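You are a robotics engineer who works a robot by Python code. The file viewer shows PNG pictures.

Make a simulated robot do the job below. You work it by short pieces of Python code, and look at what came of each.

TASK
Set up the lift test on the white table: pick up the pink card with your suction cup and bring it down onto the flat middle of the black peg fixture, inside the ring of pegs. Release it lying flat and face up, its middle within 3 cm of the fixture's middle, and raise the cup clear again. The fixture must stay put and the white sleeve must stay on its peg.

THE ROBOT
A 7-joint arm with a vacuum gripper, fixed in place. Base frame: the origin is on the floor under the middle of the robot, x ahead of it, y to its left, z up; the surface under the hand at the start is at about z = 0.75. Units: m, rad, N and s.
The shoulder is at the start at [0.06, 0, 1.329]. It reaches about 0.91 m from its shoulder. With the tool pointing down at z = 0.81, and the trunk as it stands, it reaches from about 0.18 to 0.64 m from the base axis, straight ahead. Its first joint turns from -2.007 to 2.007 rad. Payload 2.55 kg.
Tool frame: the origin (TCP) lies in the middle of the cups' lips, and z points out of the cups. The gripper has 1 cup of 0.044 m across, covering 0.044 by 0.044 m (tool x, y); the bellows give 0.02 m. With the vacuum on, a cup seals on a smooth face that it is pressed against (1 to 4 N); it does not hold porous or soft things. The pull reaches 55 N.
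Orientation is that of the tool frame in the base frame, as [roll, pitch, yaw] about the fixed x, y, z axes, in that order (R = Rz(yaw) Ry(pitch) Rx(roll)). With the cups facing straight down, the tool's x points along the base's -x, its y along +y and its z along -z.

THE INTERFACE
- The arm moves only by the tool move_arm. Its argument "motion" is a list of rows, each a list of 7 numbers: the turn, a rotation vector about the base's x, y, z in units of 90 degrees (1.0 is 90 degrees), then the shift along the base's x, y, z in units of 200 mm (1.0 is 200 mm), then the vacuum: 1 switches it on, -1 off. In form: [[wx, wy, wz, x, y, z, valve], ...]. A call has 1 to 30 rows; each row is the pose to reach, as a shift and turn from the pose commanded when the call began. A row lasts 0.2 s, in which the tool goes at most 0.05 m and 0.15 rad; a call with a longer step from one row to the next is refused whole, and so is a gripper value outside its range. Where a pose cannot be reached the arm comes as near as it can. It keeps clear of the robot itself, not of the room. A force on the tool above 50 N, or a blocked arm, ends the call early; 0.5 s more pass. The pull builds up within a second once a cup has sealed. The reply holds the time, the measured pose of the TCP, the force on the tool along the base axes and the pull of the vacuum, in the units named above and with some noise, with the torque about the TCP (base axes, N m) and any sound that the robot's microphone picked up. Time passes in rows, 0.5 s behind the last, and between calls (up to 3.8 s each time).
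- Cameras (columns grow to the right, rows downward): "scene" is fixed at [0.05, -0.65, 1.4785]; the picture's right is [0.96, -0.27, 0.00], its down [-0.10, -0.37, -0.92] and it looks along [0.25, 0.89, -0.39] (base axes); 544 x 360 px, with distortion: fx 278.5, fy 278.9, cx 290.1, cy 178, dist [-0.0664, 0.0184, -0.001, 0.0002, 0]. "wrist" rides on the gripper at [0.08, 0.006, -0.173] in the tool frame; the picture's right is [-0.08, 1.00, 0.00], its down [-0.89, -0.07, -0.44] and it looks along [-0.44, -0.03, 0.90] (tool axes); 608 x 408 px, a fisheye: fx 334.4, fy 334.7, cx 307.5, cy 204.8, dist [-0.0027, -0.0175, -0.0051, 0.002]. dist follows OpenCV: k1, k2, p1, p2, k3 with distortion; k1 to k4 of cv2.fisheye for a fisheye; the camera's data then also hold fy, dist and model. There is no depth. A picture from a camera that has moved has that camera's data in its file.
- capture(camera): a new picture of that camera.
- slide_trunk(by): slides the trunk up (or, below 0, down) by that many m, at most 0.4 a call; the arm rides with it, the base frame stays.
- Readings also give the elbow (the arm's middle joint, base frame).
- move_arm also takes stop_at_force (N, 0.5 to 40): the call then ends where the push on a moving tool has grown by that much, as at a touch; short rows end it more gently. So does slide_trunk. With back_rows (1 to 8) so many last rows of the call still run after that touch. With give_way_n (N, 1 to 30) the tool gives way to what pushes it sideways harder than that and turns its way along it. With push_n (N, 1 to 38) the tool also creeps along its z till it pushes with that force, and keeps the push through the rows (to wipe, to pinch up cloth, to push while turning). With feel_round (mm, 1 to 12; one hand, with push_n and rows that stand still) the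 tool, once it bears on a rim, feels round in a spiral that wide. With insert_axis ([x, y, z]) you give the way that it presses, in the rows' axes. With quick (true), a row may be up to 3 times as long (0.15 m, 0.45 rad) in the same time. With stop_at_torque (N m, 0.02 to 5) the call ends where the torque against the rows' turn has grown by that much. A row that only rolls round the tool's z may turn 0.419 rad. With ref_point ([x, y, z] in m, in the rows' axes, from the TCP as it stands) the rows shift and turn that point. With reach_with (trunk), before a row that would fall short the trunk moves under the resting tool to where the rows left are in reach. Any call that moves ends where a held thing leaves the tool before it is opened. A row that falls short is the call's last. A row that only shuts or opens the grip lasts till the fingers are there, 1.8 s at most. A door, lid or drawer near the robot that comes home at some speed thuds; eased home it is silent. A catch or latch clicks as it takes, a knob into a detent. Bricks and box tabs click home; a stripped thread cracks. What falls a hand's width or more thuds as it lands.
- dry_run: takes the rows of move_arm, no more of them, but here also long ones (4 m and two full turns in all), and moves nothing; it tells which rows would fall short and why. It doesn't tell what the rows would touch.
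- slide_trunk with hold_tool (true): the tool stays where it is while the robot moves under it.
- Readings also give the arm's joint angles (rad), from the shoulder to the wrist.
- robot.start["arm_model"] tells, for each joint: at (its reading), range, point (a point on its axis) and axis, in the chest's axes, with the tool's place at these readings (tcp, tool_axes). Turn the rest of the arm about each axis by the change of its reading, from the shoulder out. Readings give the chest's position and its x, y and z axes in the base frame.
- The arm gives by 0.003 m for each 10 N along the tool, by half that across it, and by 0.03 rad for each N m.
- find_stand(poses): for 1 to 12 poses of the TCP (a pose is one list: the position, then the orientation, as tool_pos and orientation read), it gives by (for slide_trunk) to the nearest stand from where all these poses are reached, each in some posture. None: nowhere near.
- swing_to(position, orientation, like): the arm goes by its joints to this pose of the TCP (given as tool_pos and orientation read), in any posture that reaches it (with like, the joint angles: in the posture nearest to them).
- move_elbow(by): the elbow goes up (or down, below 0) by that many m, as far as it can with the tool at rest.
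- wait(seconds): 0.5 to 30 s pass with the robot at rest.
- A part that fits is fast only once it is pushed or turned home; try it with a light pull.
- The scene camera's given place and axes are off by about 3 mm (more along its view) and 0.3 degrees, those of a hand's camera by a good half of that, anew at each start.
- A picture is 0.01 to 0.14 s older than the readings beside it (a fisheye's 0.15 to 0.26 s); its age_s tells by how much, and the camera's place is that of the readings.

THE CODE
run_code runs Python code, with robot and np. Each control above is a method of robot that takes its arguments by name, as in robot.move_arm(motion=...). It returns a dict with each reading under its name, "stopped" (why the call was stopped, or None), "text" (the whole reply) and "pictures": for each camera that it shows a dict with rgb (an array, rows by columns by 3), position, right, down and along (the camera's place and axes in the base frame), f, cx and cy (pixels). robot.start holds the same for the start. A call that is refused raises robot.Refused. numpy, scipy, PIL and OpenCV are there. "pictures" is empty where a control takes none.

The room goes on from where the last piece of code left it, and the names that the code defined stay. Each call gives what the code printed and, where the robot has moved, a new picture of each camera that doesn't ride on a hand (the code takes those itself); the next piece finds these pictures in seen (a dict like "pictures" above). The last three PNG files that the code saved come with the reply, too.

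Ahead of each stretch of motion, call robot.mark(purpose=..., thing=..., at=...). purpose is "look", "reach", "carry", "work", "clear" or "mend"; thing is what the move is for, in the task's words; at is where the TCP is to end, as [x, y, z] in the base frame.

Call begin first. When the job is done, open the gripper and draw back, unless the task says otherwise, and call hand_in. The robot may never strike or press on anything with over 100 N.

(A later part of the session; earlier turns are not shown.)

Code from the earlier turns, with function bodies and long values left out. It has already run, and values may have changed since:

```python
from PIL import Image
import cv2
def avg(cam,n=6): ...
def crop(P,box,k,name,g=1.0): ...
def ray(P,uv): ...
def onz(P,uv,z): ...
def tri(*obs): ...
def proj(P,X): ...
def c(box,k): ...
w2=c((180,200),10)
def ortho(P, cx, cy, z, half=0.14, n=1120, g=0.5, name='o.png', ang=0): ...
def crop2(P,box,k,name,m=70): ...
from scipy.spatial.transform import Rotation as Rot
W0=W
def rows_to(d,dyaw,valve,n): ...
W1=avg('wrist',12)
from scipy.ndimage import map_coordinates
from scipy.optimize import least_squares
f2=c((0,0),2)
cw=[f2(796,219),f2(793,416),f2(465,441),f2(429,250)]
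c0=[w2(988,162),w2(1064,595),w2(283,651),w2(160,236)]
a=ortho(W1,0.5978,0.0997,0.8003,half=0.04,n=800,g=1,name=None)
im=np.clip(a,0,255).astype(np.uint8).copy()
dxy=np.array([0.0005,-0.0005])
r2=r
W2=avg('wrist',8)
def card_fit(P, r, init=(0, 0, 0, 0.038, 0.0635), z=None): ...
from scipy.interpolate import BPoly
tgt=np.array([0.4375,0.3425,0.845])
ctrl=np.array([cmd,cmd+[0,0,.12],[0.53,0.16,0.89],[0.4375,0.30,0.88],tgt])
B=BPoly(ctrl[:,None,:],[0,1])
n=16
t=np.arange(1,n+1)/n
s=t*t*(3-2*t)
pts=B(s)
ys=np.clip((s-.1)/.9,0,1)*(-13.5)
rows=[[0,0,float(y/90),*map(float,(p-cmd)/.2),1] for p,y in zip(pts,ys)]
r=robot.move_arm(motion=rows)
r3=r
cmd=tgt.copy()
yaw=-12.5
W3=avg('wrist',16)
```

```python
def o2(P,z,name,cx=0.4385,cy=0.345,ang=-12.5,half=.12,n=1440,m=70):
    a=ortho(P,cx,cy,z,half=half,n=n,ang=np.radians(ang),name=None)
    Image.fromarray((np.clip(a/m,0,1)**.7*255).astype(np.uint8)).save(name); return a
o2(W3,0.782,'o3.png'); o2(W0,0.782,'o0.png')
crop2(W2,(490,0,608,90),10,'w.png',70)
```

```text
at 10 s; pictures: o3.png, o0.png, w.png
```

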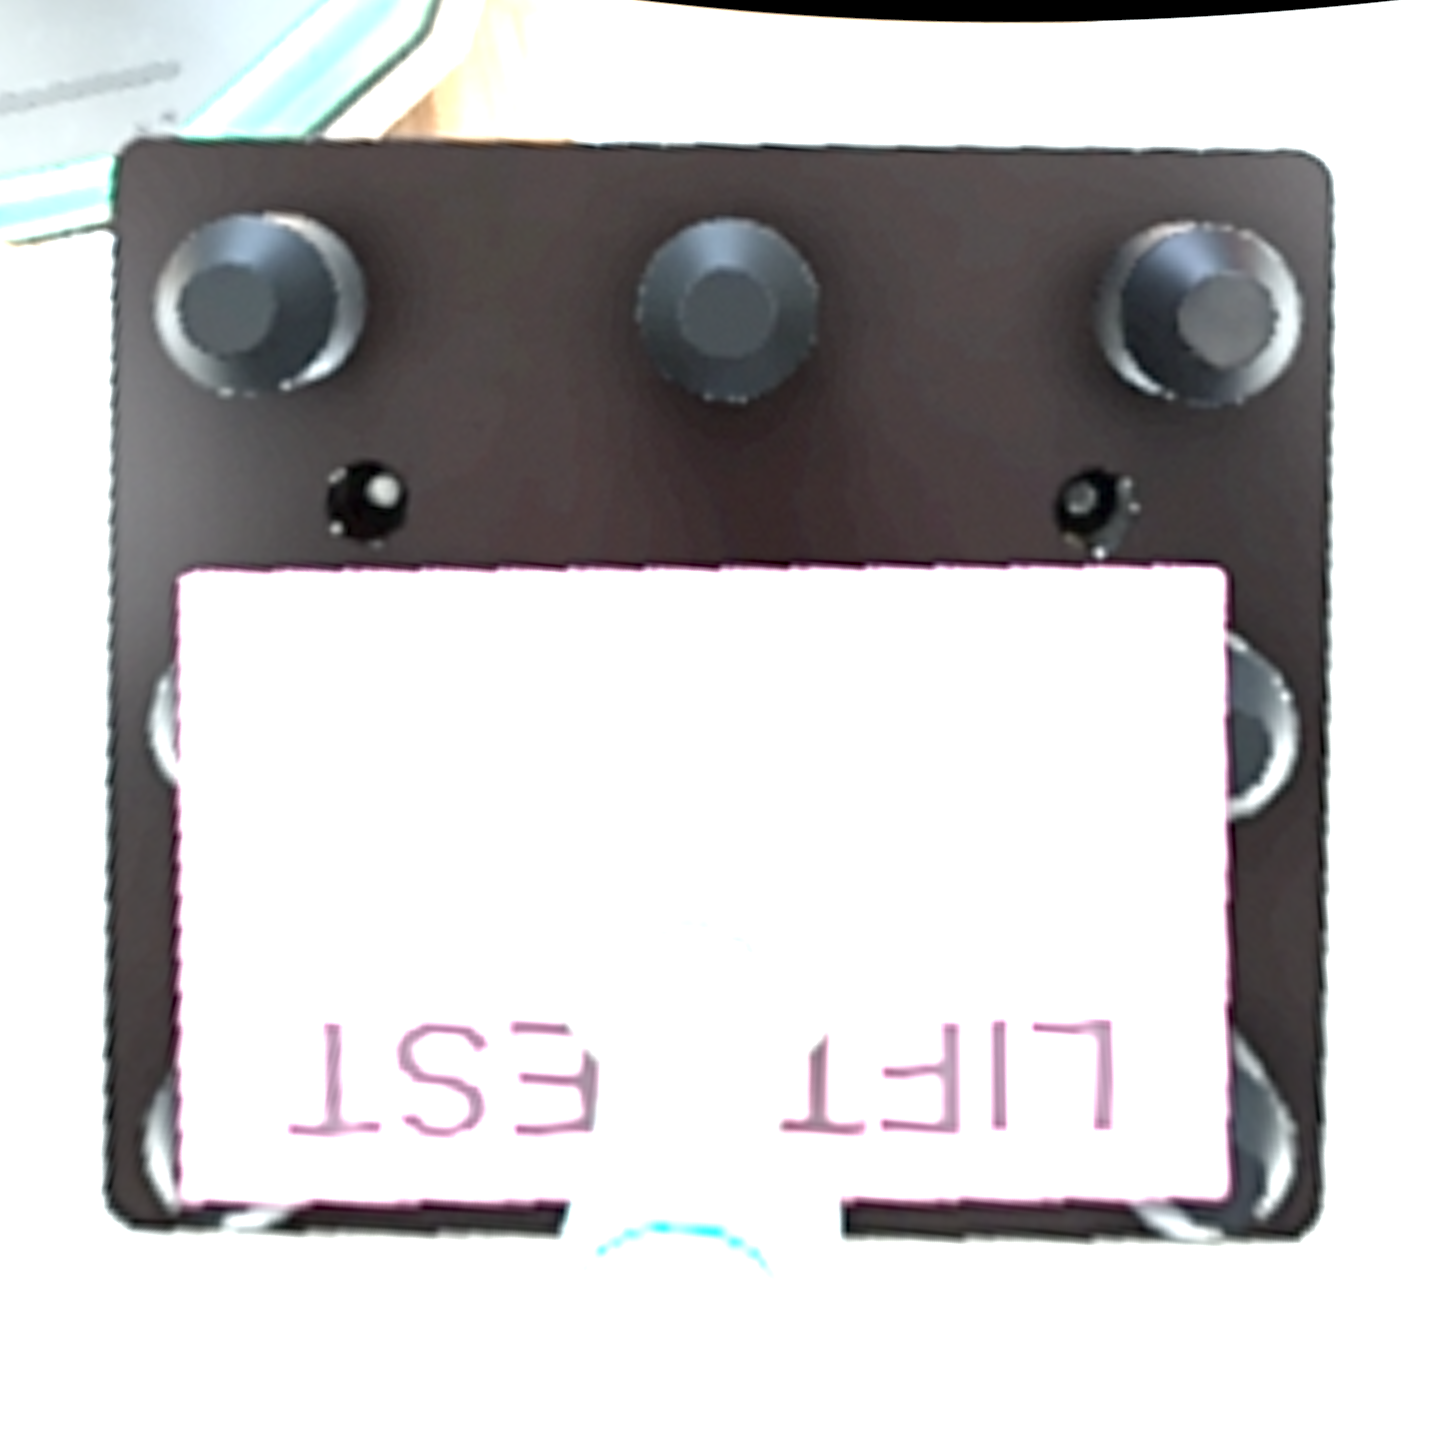

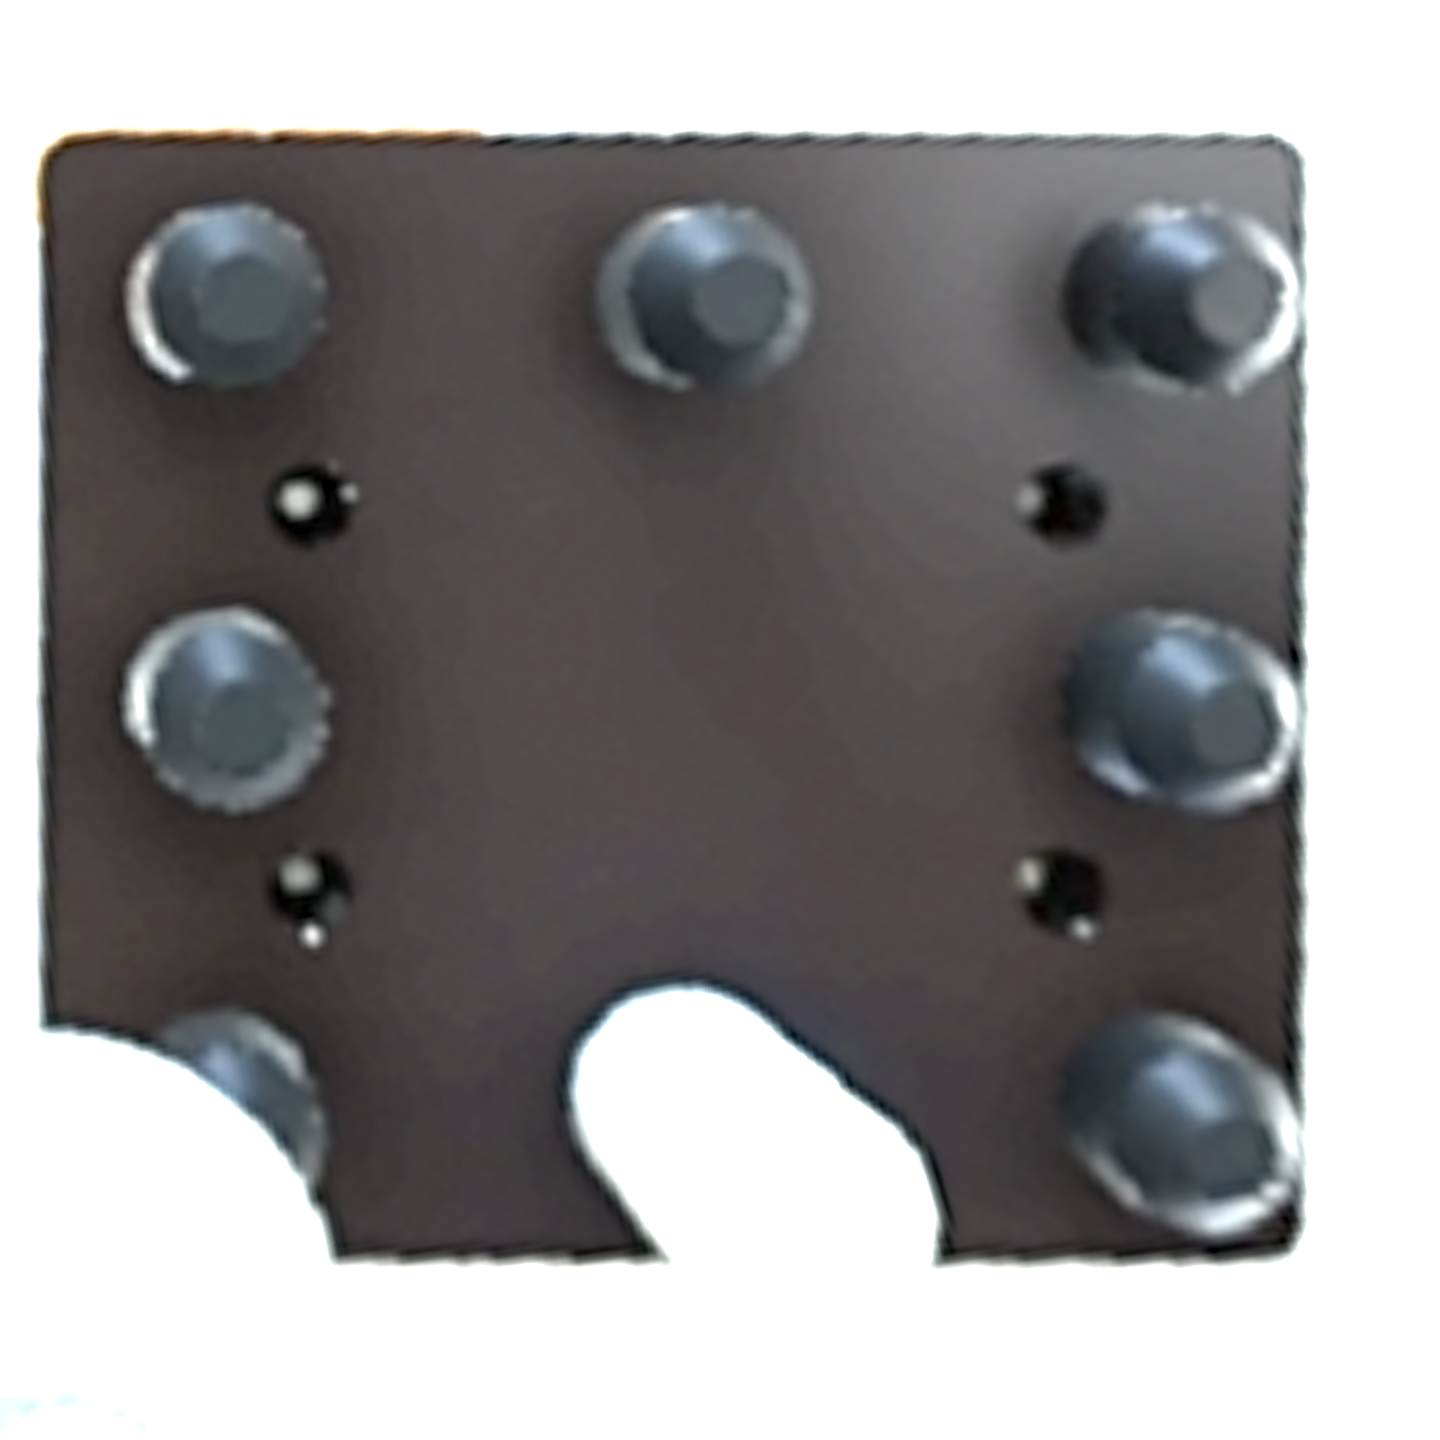

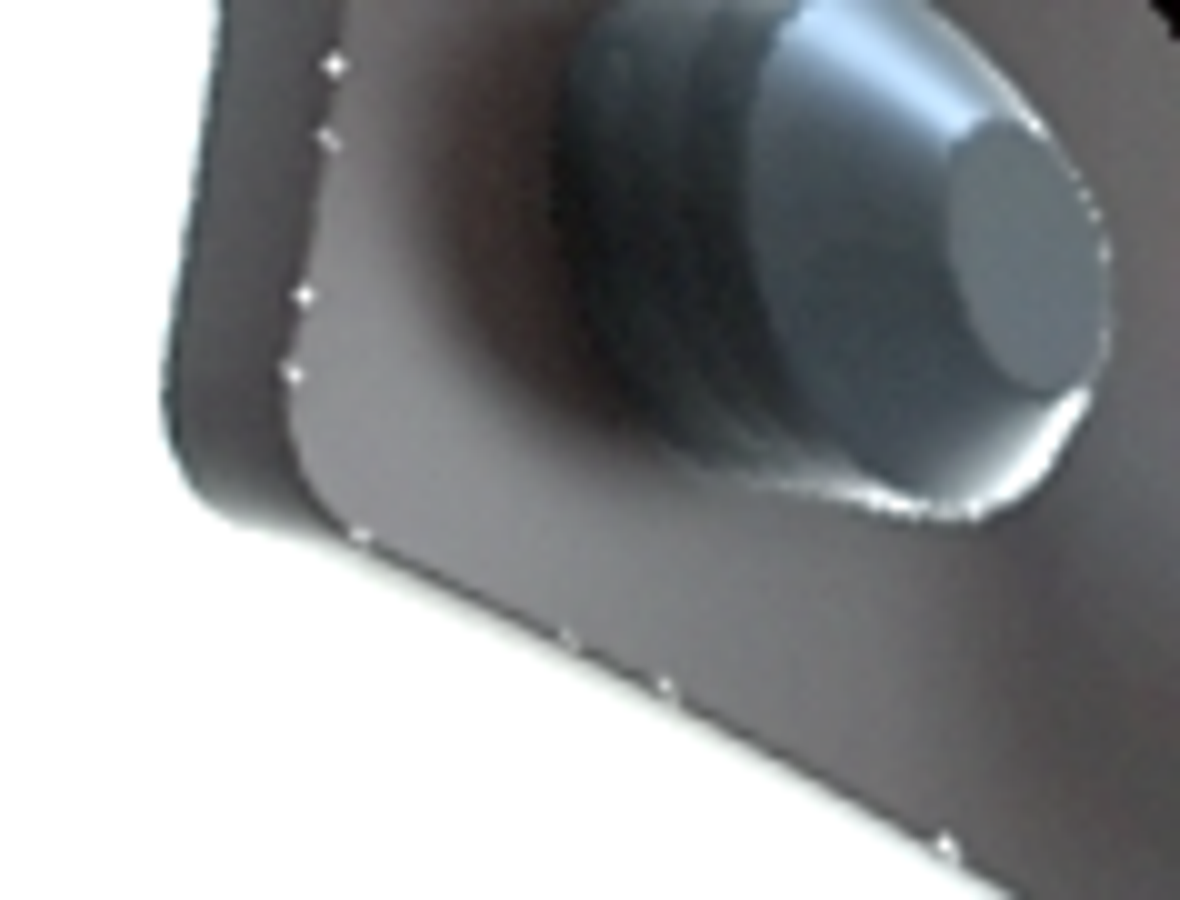

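```python
a=np.radians(-13.1);EX=np.array([np.cos(a),np.sin(a),0]);EY=np.array([-np.sin(a),np.cos(a),0])
d=0.002*EX+0.0014*EY+np.array([0,0,0.794-0.845])
robot.mark(purpose='carry',thing='pink card',at=[0.4397,0.3434,0.764])
r=robot.move_arm(motion=rows_to(d,-0.8,1,7));print(r['text']);r4=r;cmd=cmd+d;yaw-=.8;print(cmd)
W4=avg('wrist',16)
print(card_fit(W4,r4),W4['position'])
crop(W4,(0,0,608,408),2,'w.png',.6)
o2(W4,0.788,'o4.png',ang=-13.1)
```

```text
clock: 11.4
tool_pos: [0.4391, 0.343, 0.7944]
orientation: [3.139, 0.004, 2.912]
contact_force: [-0.4, -0.4, -0.2]
moment: [-0.01, -0.04, 0.0]
pull: 8.4
joint angles: [-0.733, 1.299, 0.431, 0.819, -0.002, 0.585, 0.965]
elbow: [0.283, 0.1998, 1.3109]
joints allow a turn about the tool's z of: [1.92, -3.84]
trunk travel left (down, up): [-0.881, 0.109]
chest position: [0.0007, 0.0027, 1.3284]
chest axes: [[1.0, 0.0, -0.0006], [0.0, 1.0, -0.0023], [0.0006, 0.0023, 1.0]]
[0.4398 0.3434 0.794 ]
(array([-0.0007,  0.0021,  0.0056,  0.0383,  0.0636]), np.float64(9.010338105819768e-05), 110) [0.3607 0.3671 0.9663]
at 11 s; pictures: scene, w.png, o4.png
```

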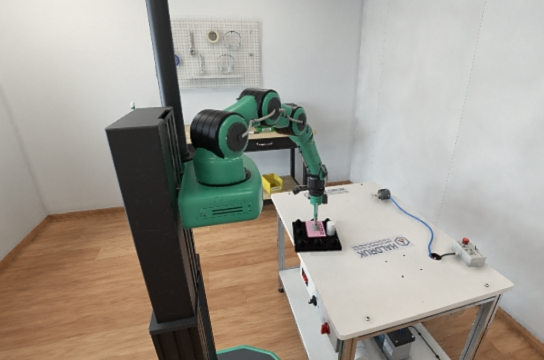

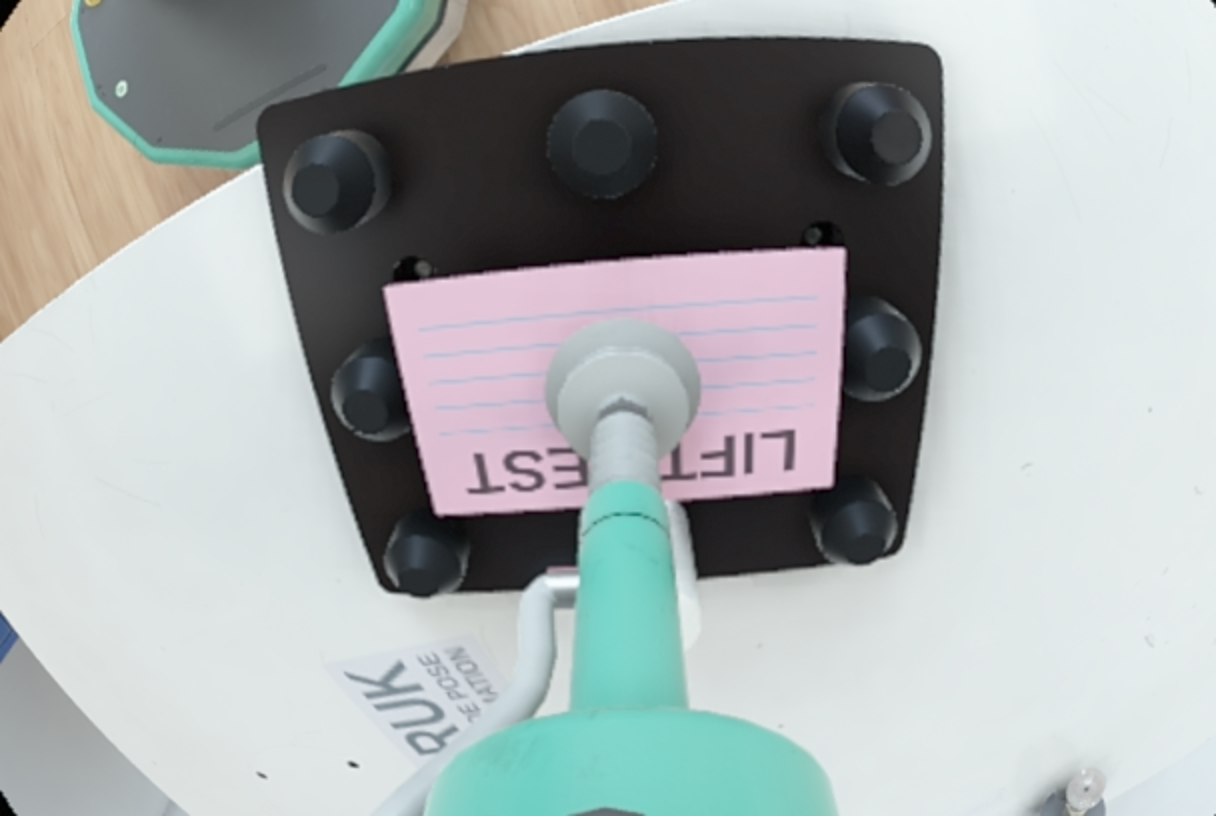

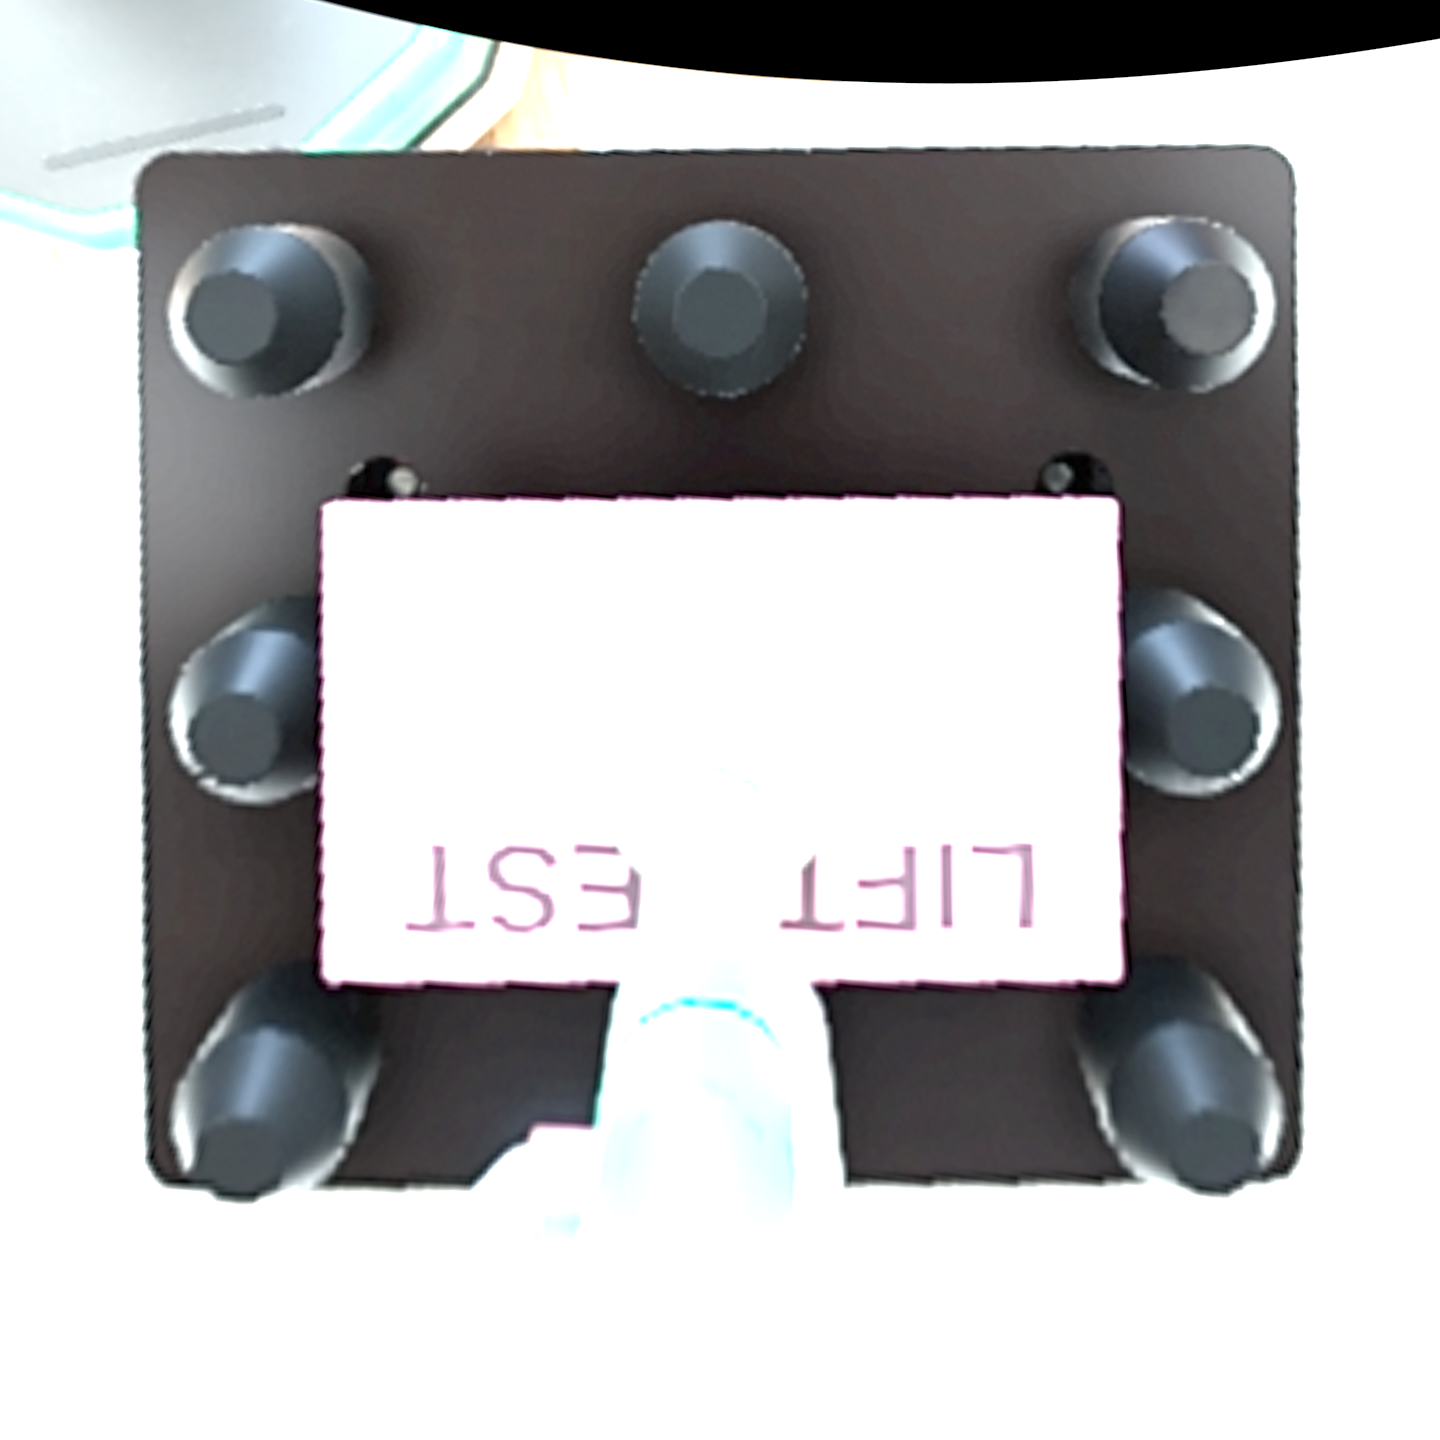

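```python
robot.mark(purpose='carry',thing='pink card',at=[0.4398,0.3435,0.764])
zs=np.array([4,8,12,16,20,23,26,28,30,32,34,36,38])*1e-3
rows=[[0,0,0,*map(float,(0.0002*EY+np.array([0,0,-z]))/.2),1] for z in zs]
r=robot.move_arm(motion=rows,stop_at_force=2.0);print(r['text']);r5=r
W5=avg('wrist',12)
print(card_fit(W5,r5))
crop(W5,(0,0,608,408),2,'w.png',.6)
o2(W5,0.764,'o5.png',ang=-13.1);
```

```text
clock: 14.2
tool_pos: [0.4394, 0.3428, 0.7634]
orientation: [3.141, 0.002, 2.912]
contact_force: [0.3, 0.4, -0.3]
moment: [0.03, 0.06, -0.01]
pull: 7.5
joint angles: [-0.733, 1.433, 0.38, 0.721, -0.002, 0.602, 0.963]
elbow: [0.2822, 0.2012, 1.2742]
joints allow a turn about the tool's z of: [1.92, -3.84]
trunk travel left (down, up): [-0.881, 0.109]
chest position: [0.0007, 0.0028, 1.3284]
chest axes: [[1.0, 0.0, -0.0005], [0.0, 1.0, -0.0023], [0.0005, 0.0023, 1.0]]
stopped in row 11: the force on the tool changed by as much as was asked; the commanded pose now lies on the row's line, as far along as the tool got
(array([-0.0002,  0.0006,  0.0058,  0.0383,  0.0639]), np.float64(9.145925263732816e-05), 110)
at 14 s; pictures: scene, w.png, o5.png
```

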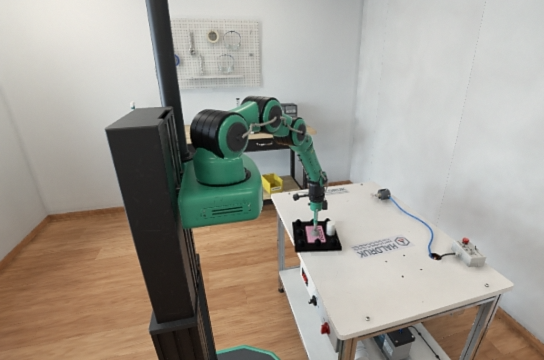

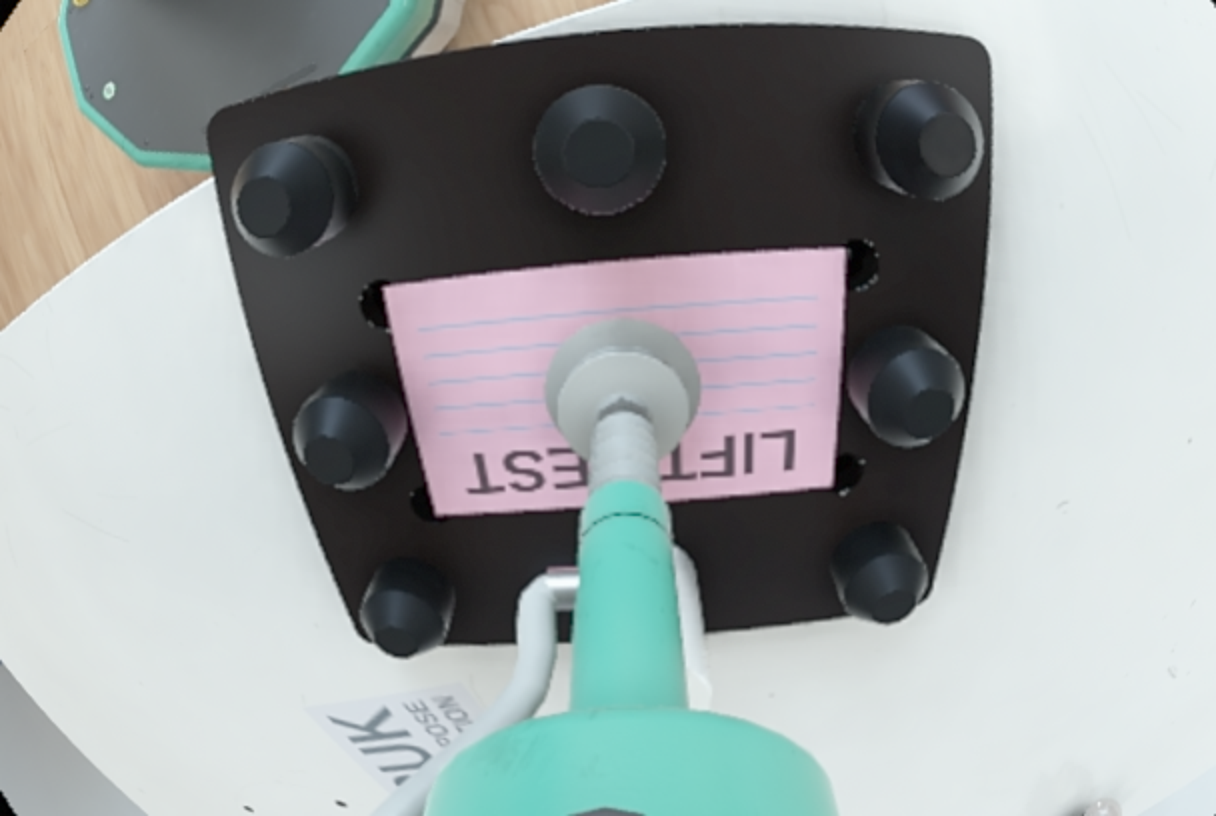

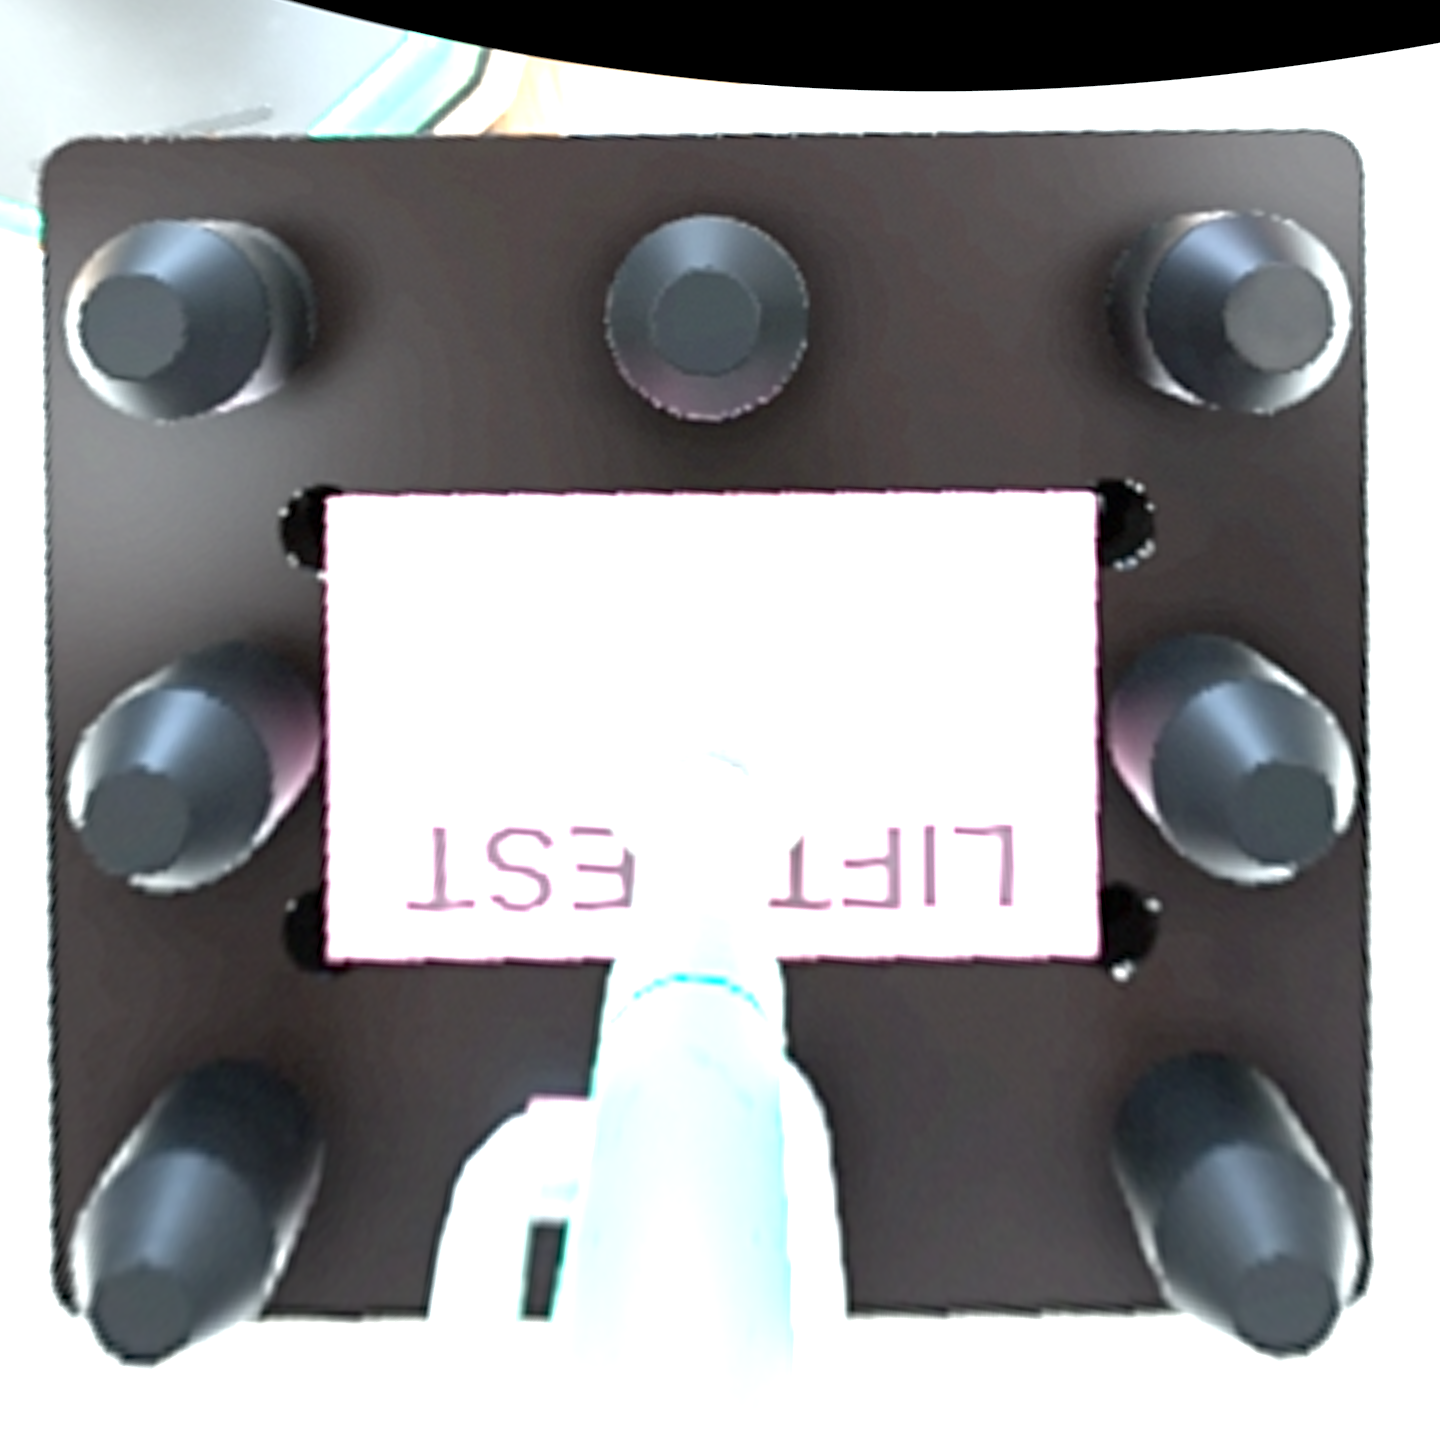

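```python
robot.mark(purpose='clear',thing='pink card',at=[0.4398,0.3435,0.933])
rows=[[0,0,0,0,0,0,-1]]*4+rows_to([0,0,0.17],0,-1,9)
r=robot.move_arm(motion=rows);print(r['text']);r6=r
W6=avg('wrist',12);S6=avg('scene',12)
crop(W6,(0,0,608,408),2,'w.png',.7)
crop(S6,(285,205,405,290),10,'s.png',0.55)
a=ortho(W6,0.4385,0.345,0.764,ang=np.radians(-12.3),g=.6,name='o.png')
```

```text
clock: 17.5
tool_pos: [0.4407, 0.3437, 0.9341]
orientation: [-3.14, 0.005, 2.912]
contact_force: [-0.2, 0.1, 0.1]
moment: [-0.01, -0.01, -0.03]
pull: 0.1
joint angles: [-0.733, 0.867, 0.48, 1.107, -0.002, 0.682, 0.963]
elbow: [0.2715, 0.1872, 1.4303]
joints allow a turn about the tool's z of: [1.92, -3.84]
trunk travel left (down, up): [-0.881, 0.109]
chest position: [0.0012, 0.0031, 1.3284]
chest axes: [[1.0, 0.0, -0.0009], [0.0, 1.0, -0.0026], [0.0009, 0.0026, 1.0]]
at 18 s; pictures: scene, w.png, s.png, o.png
```

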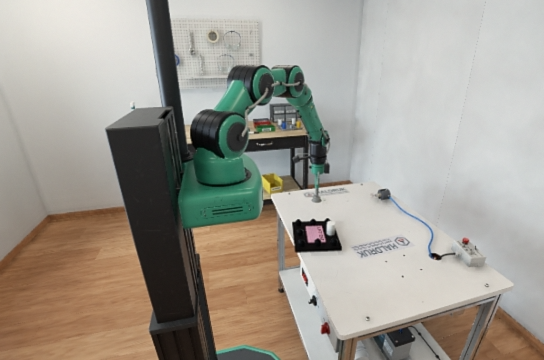

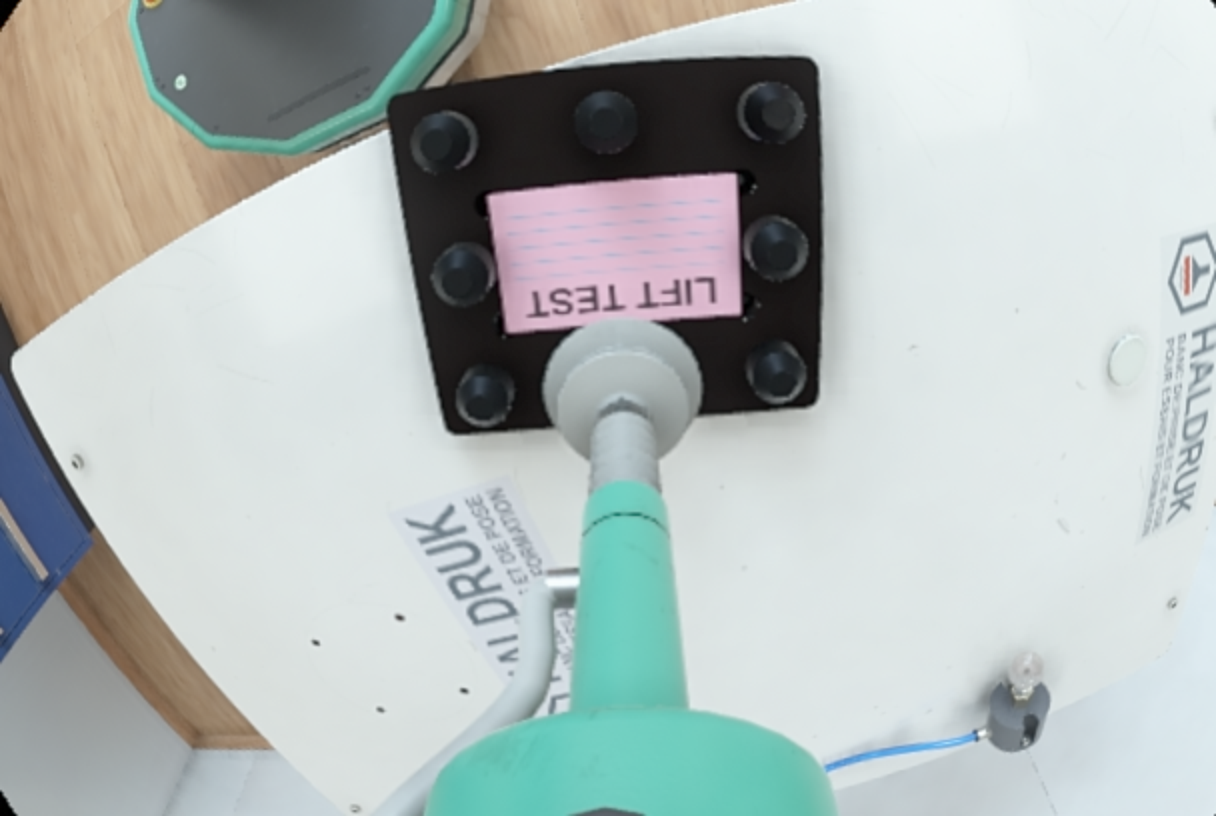

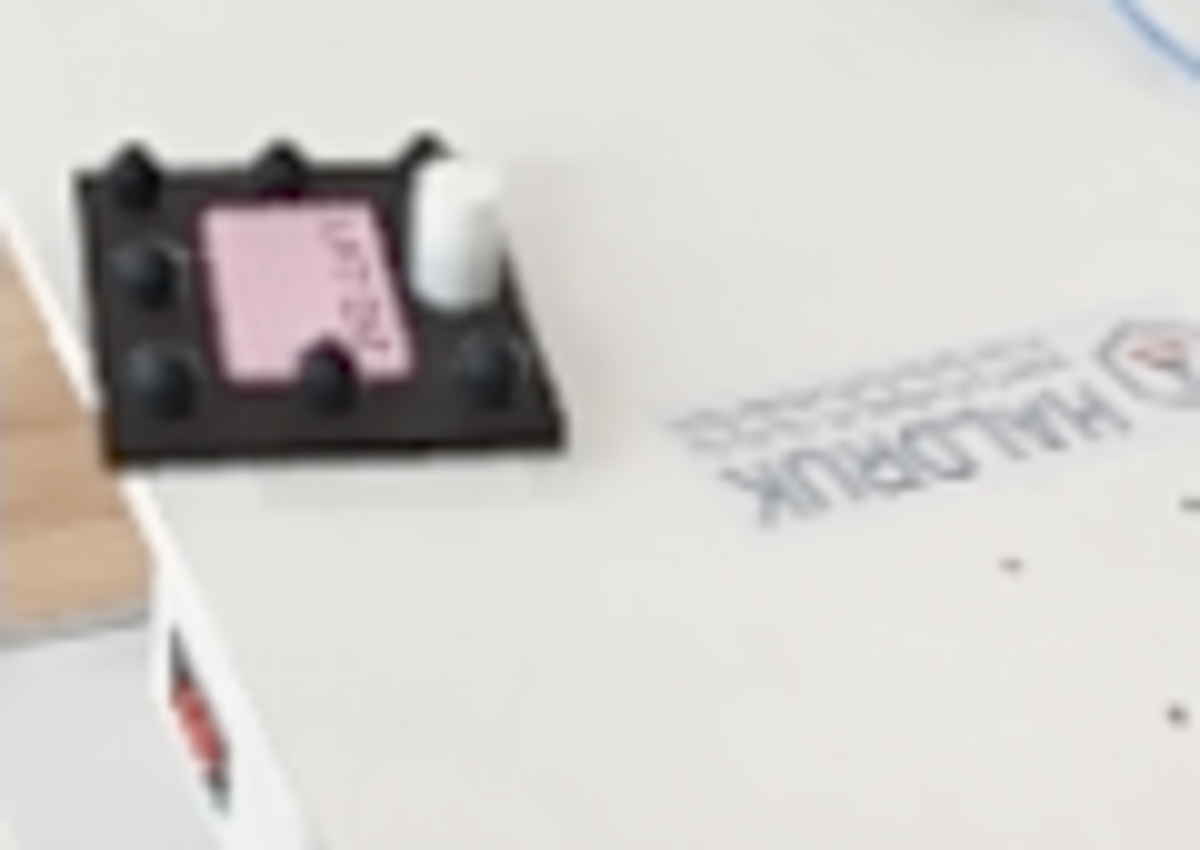

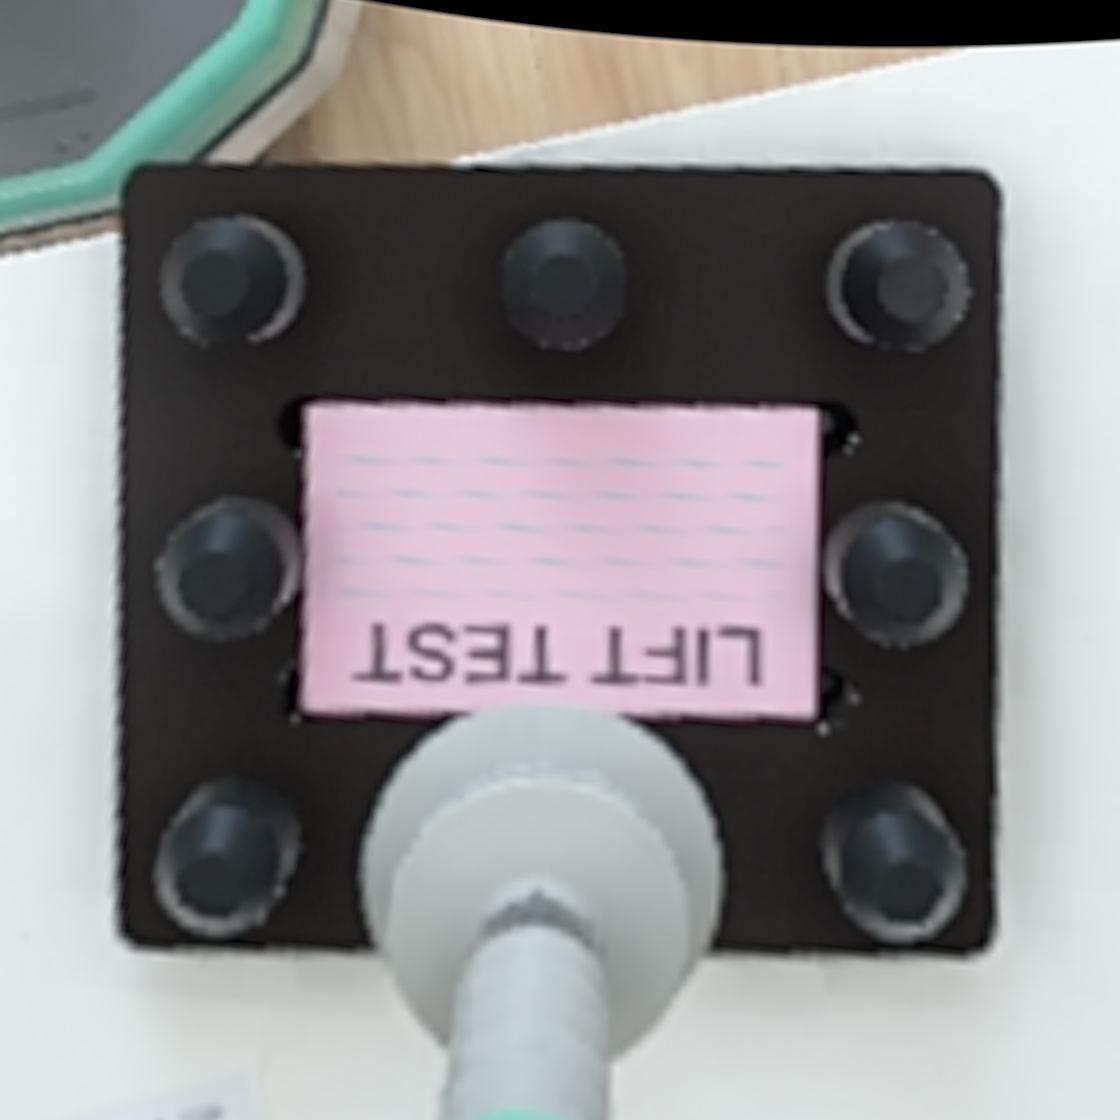

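Request:
hand_in()

```text
Handed in.
```

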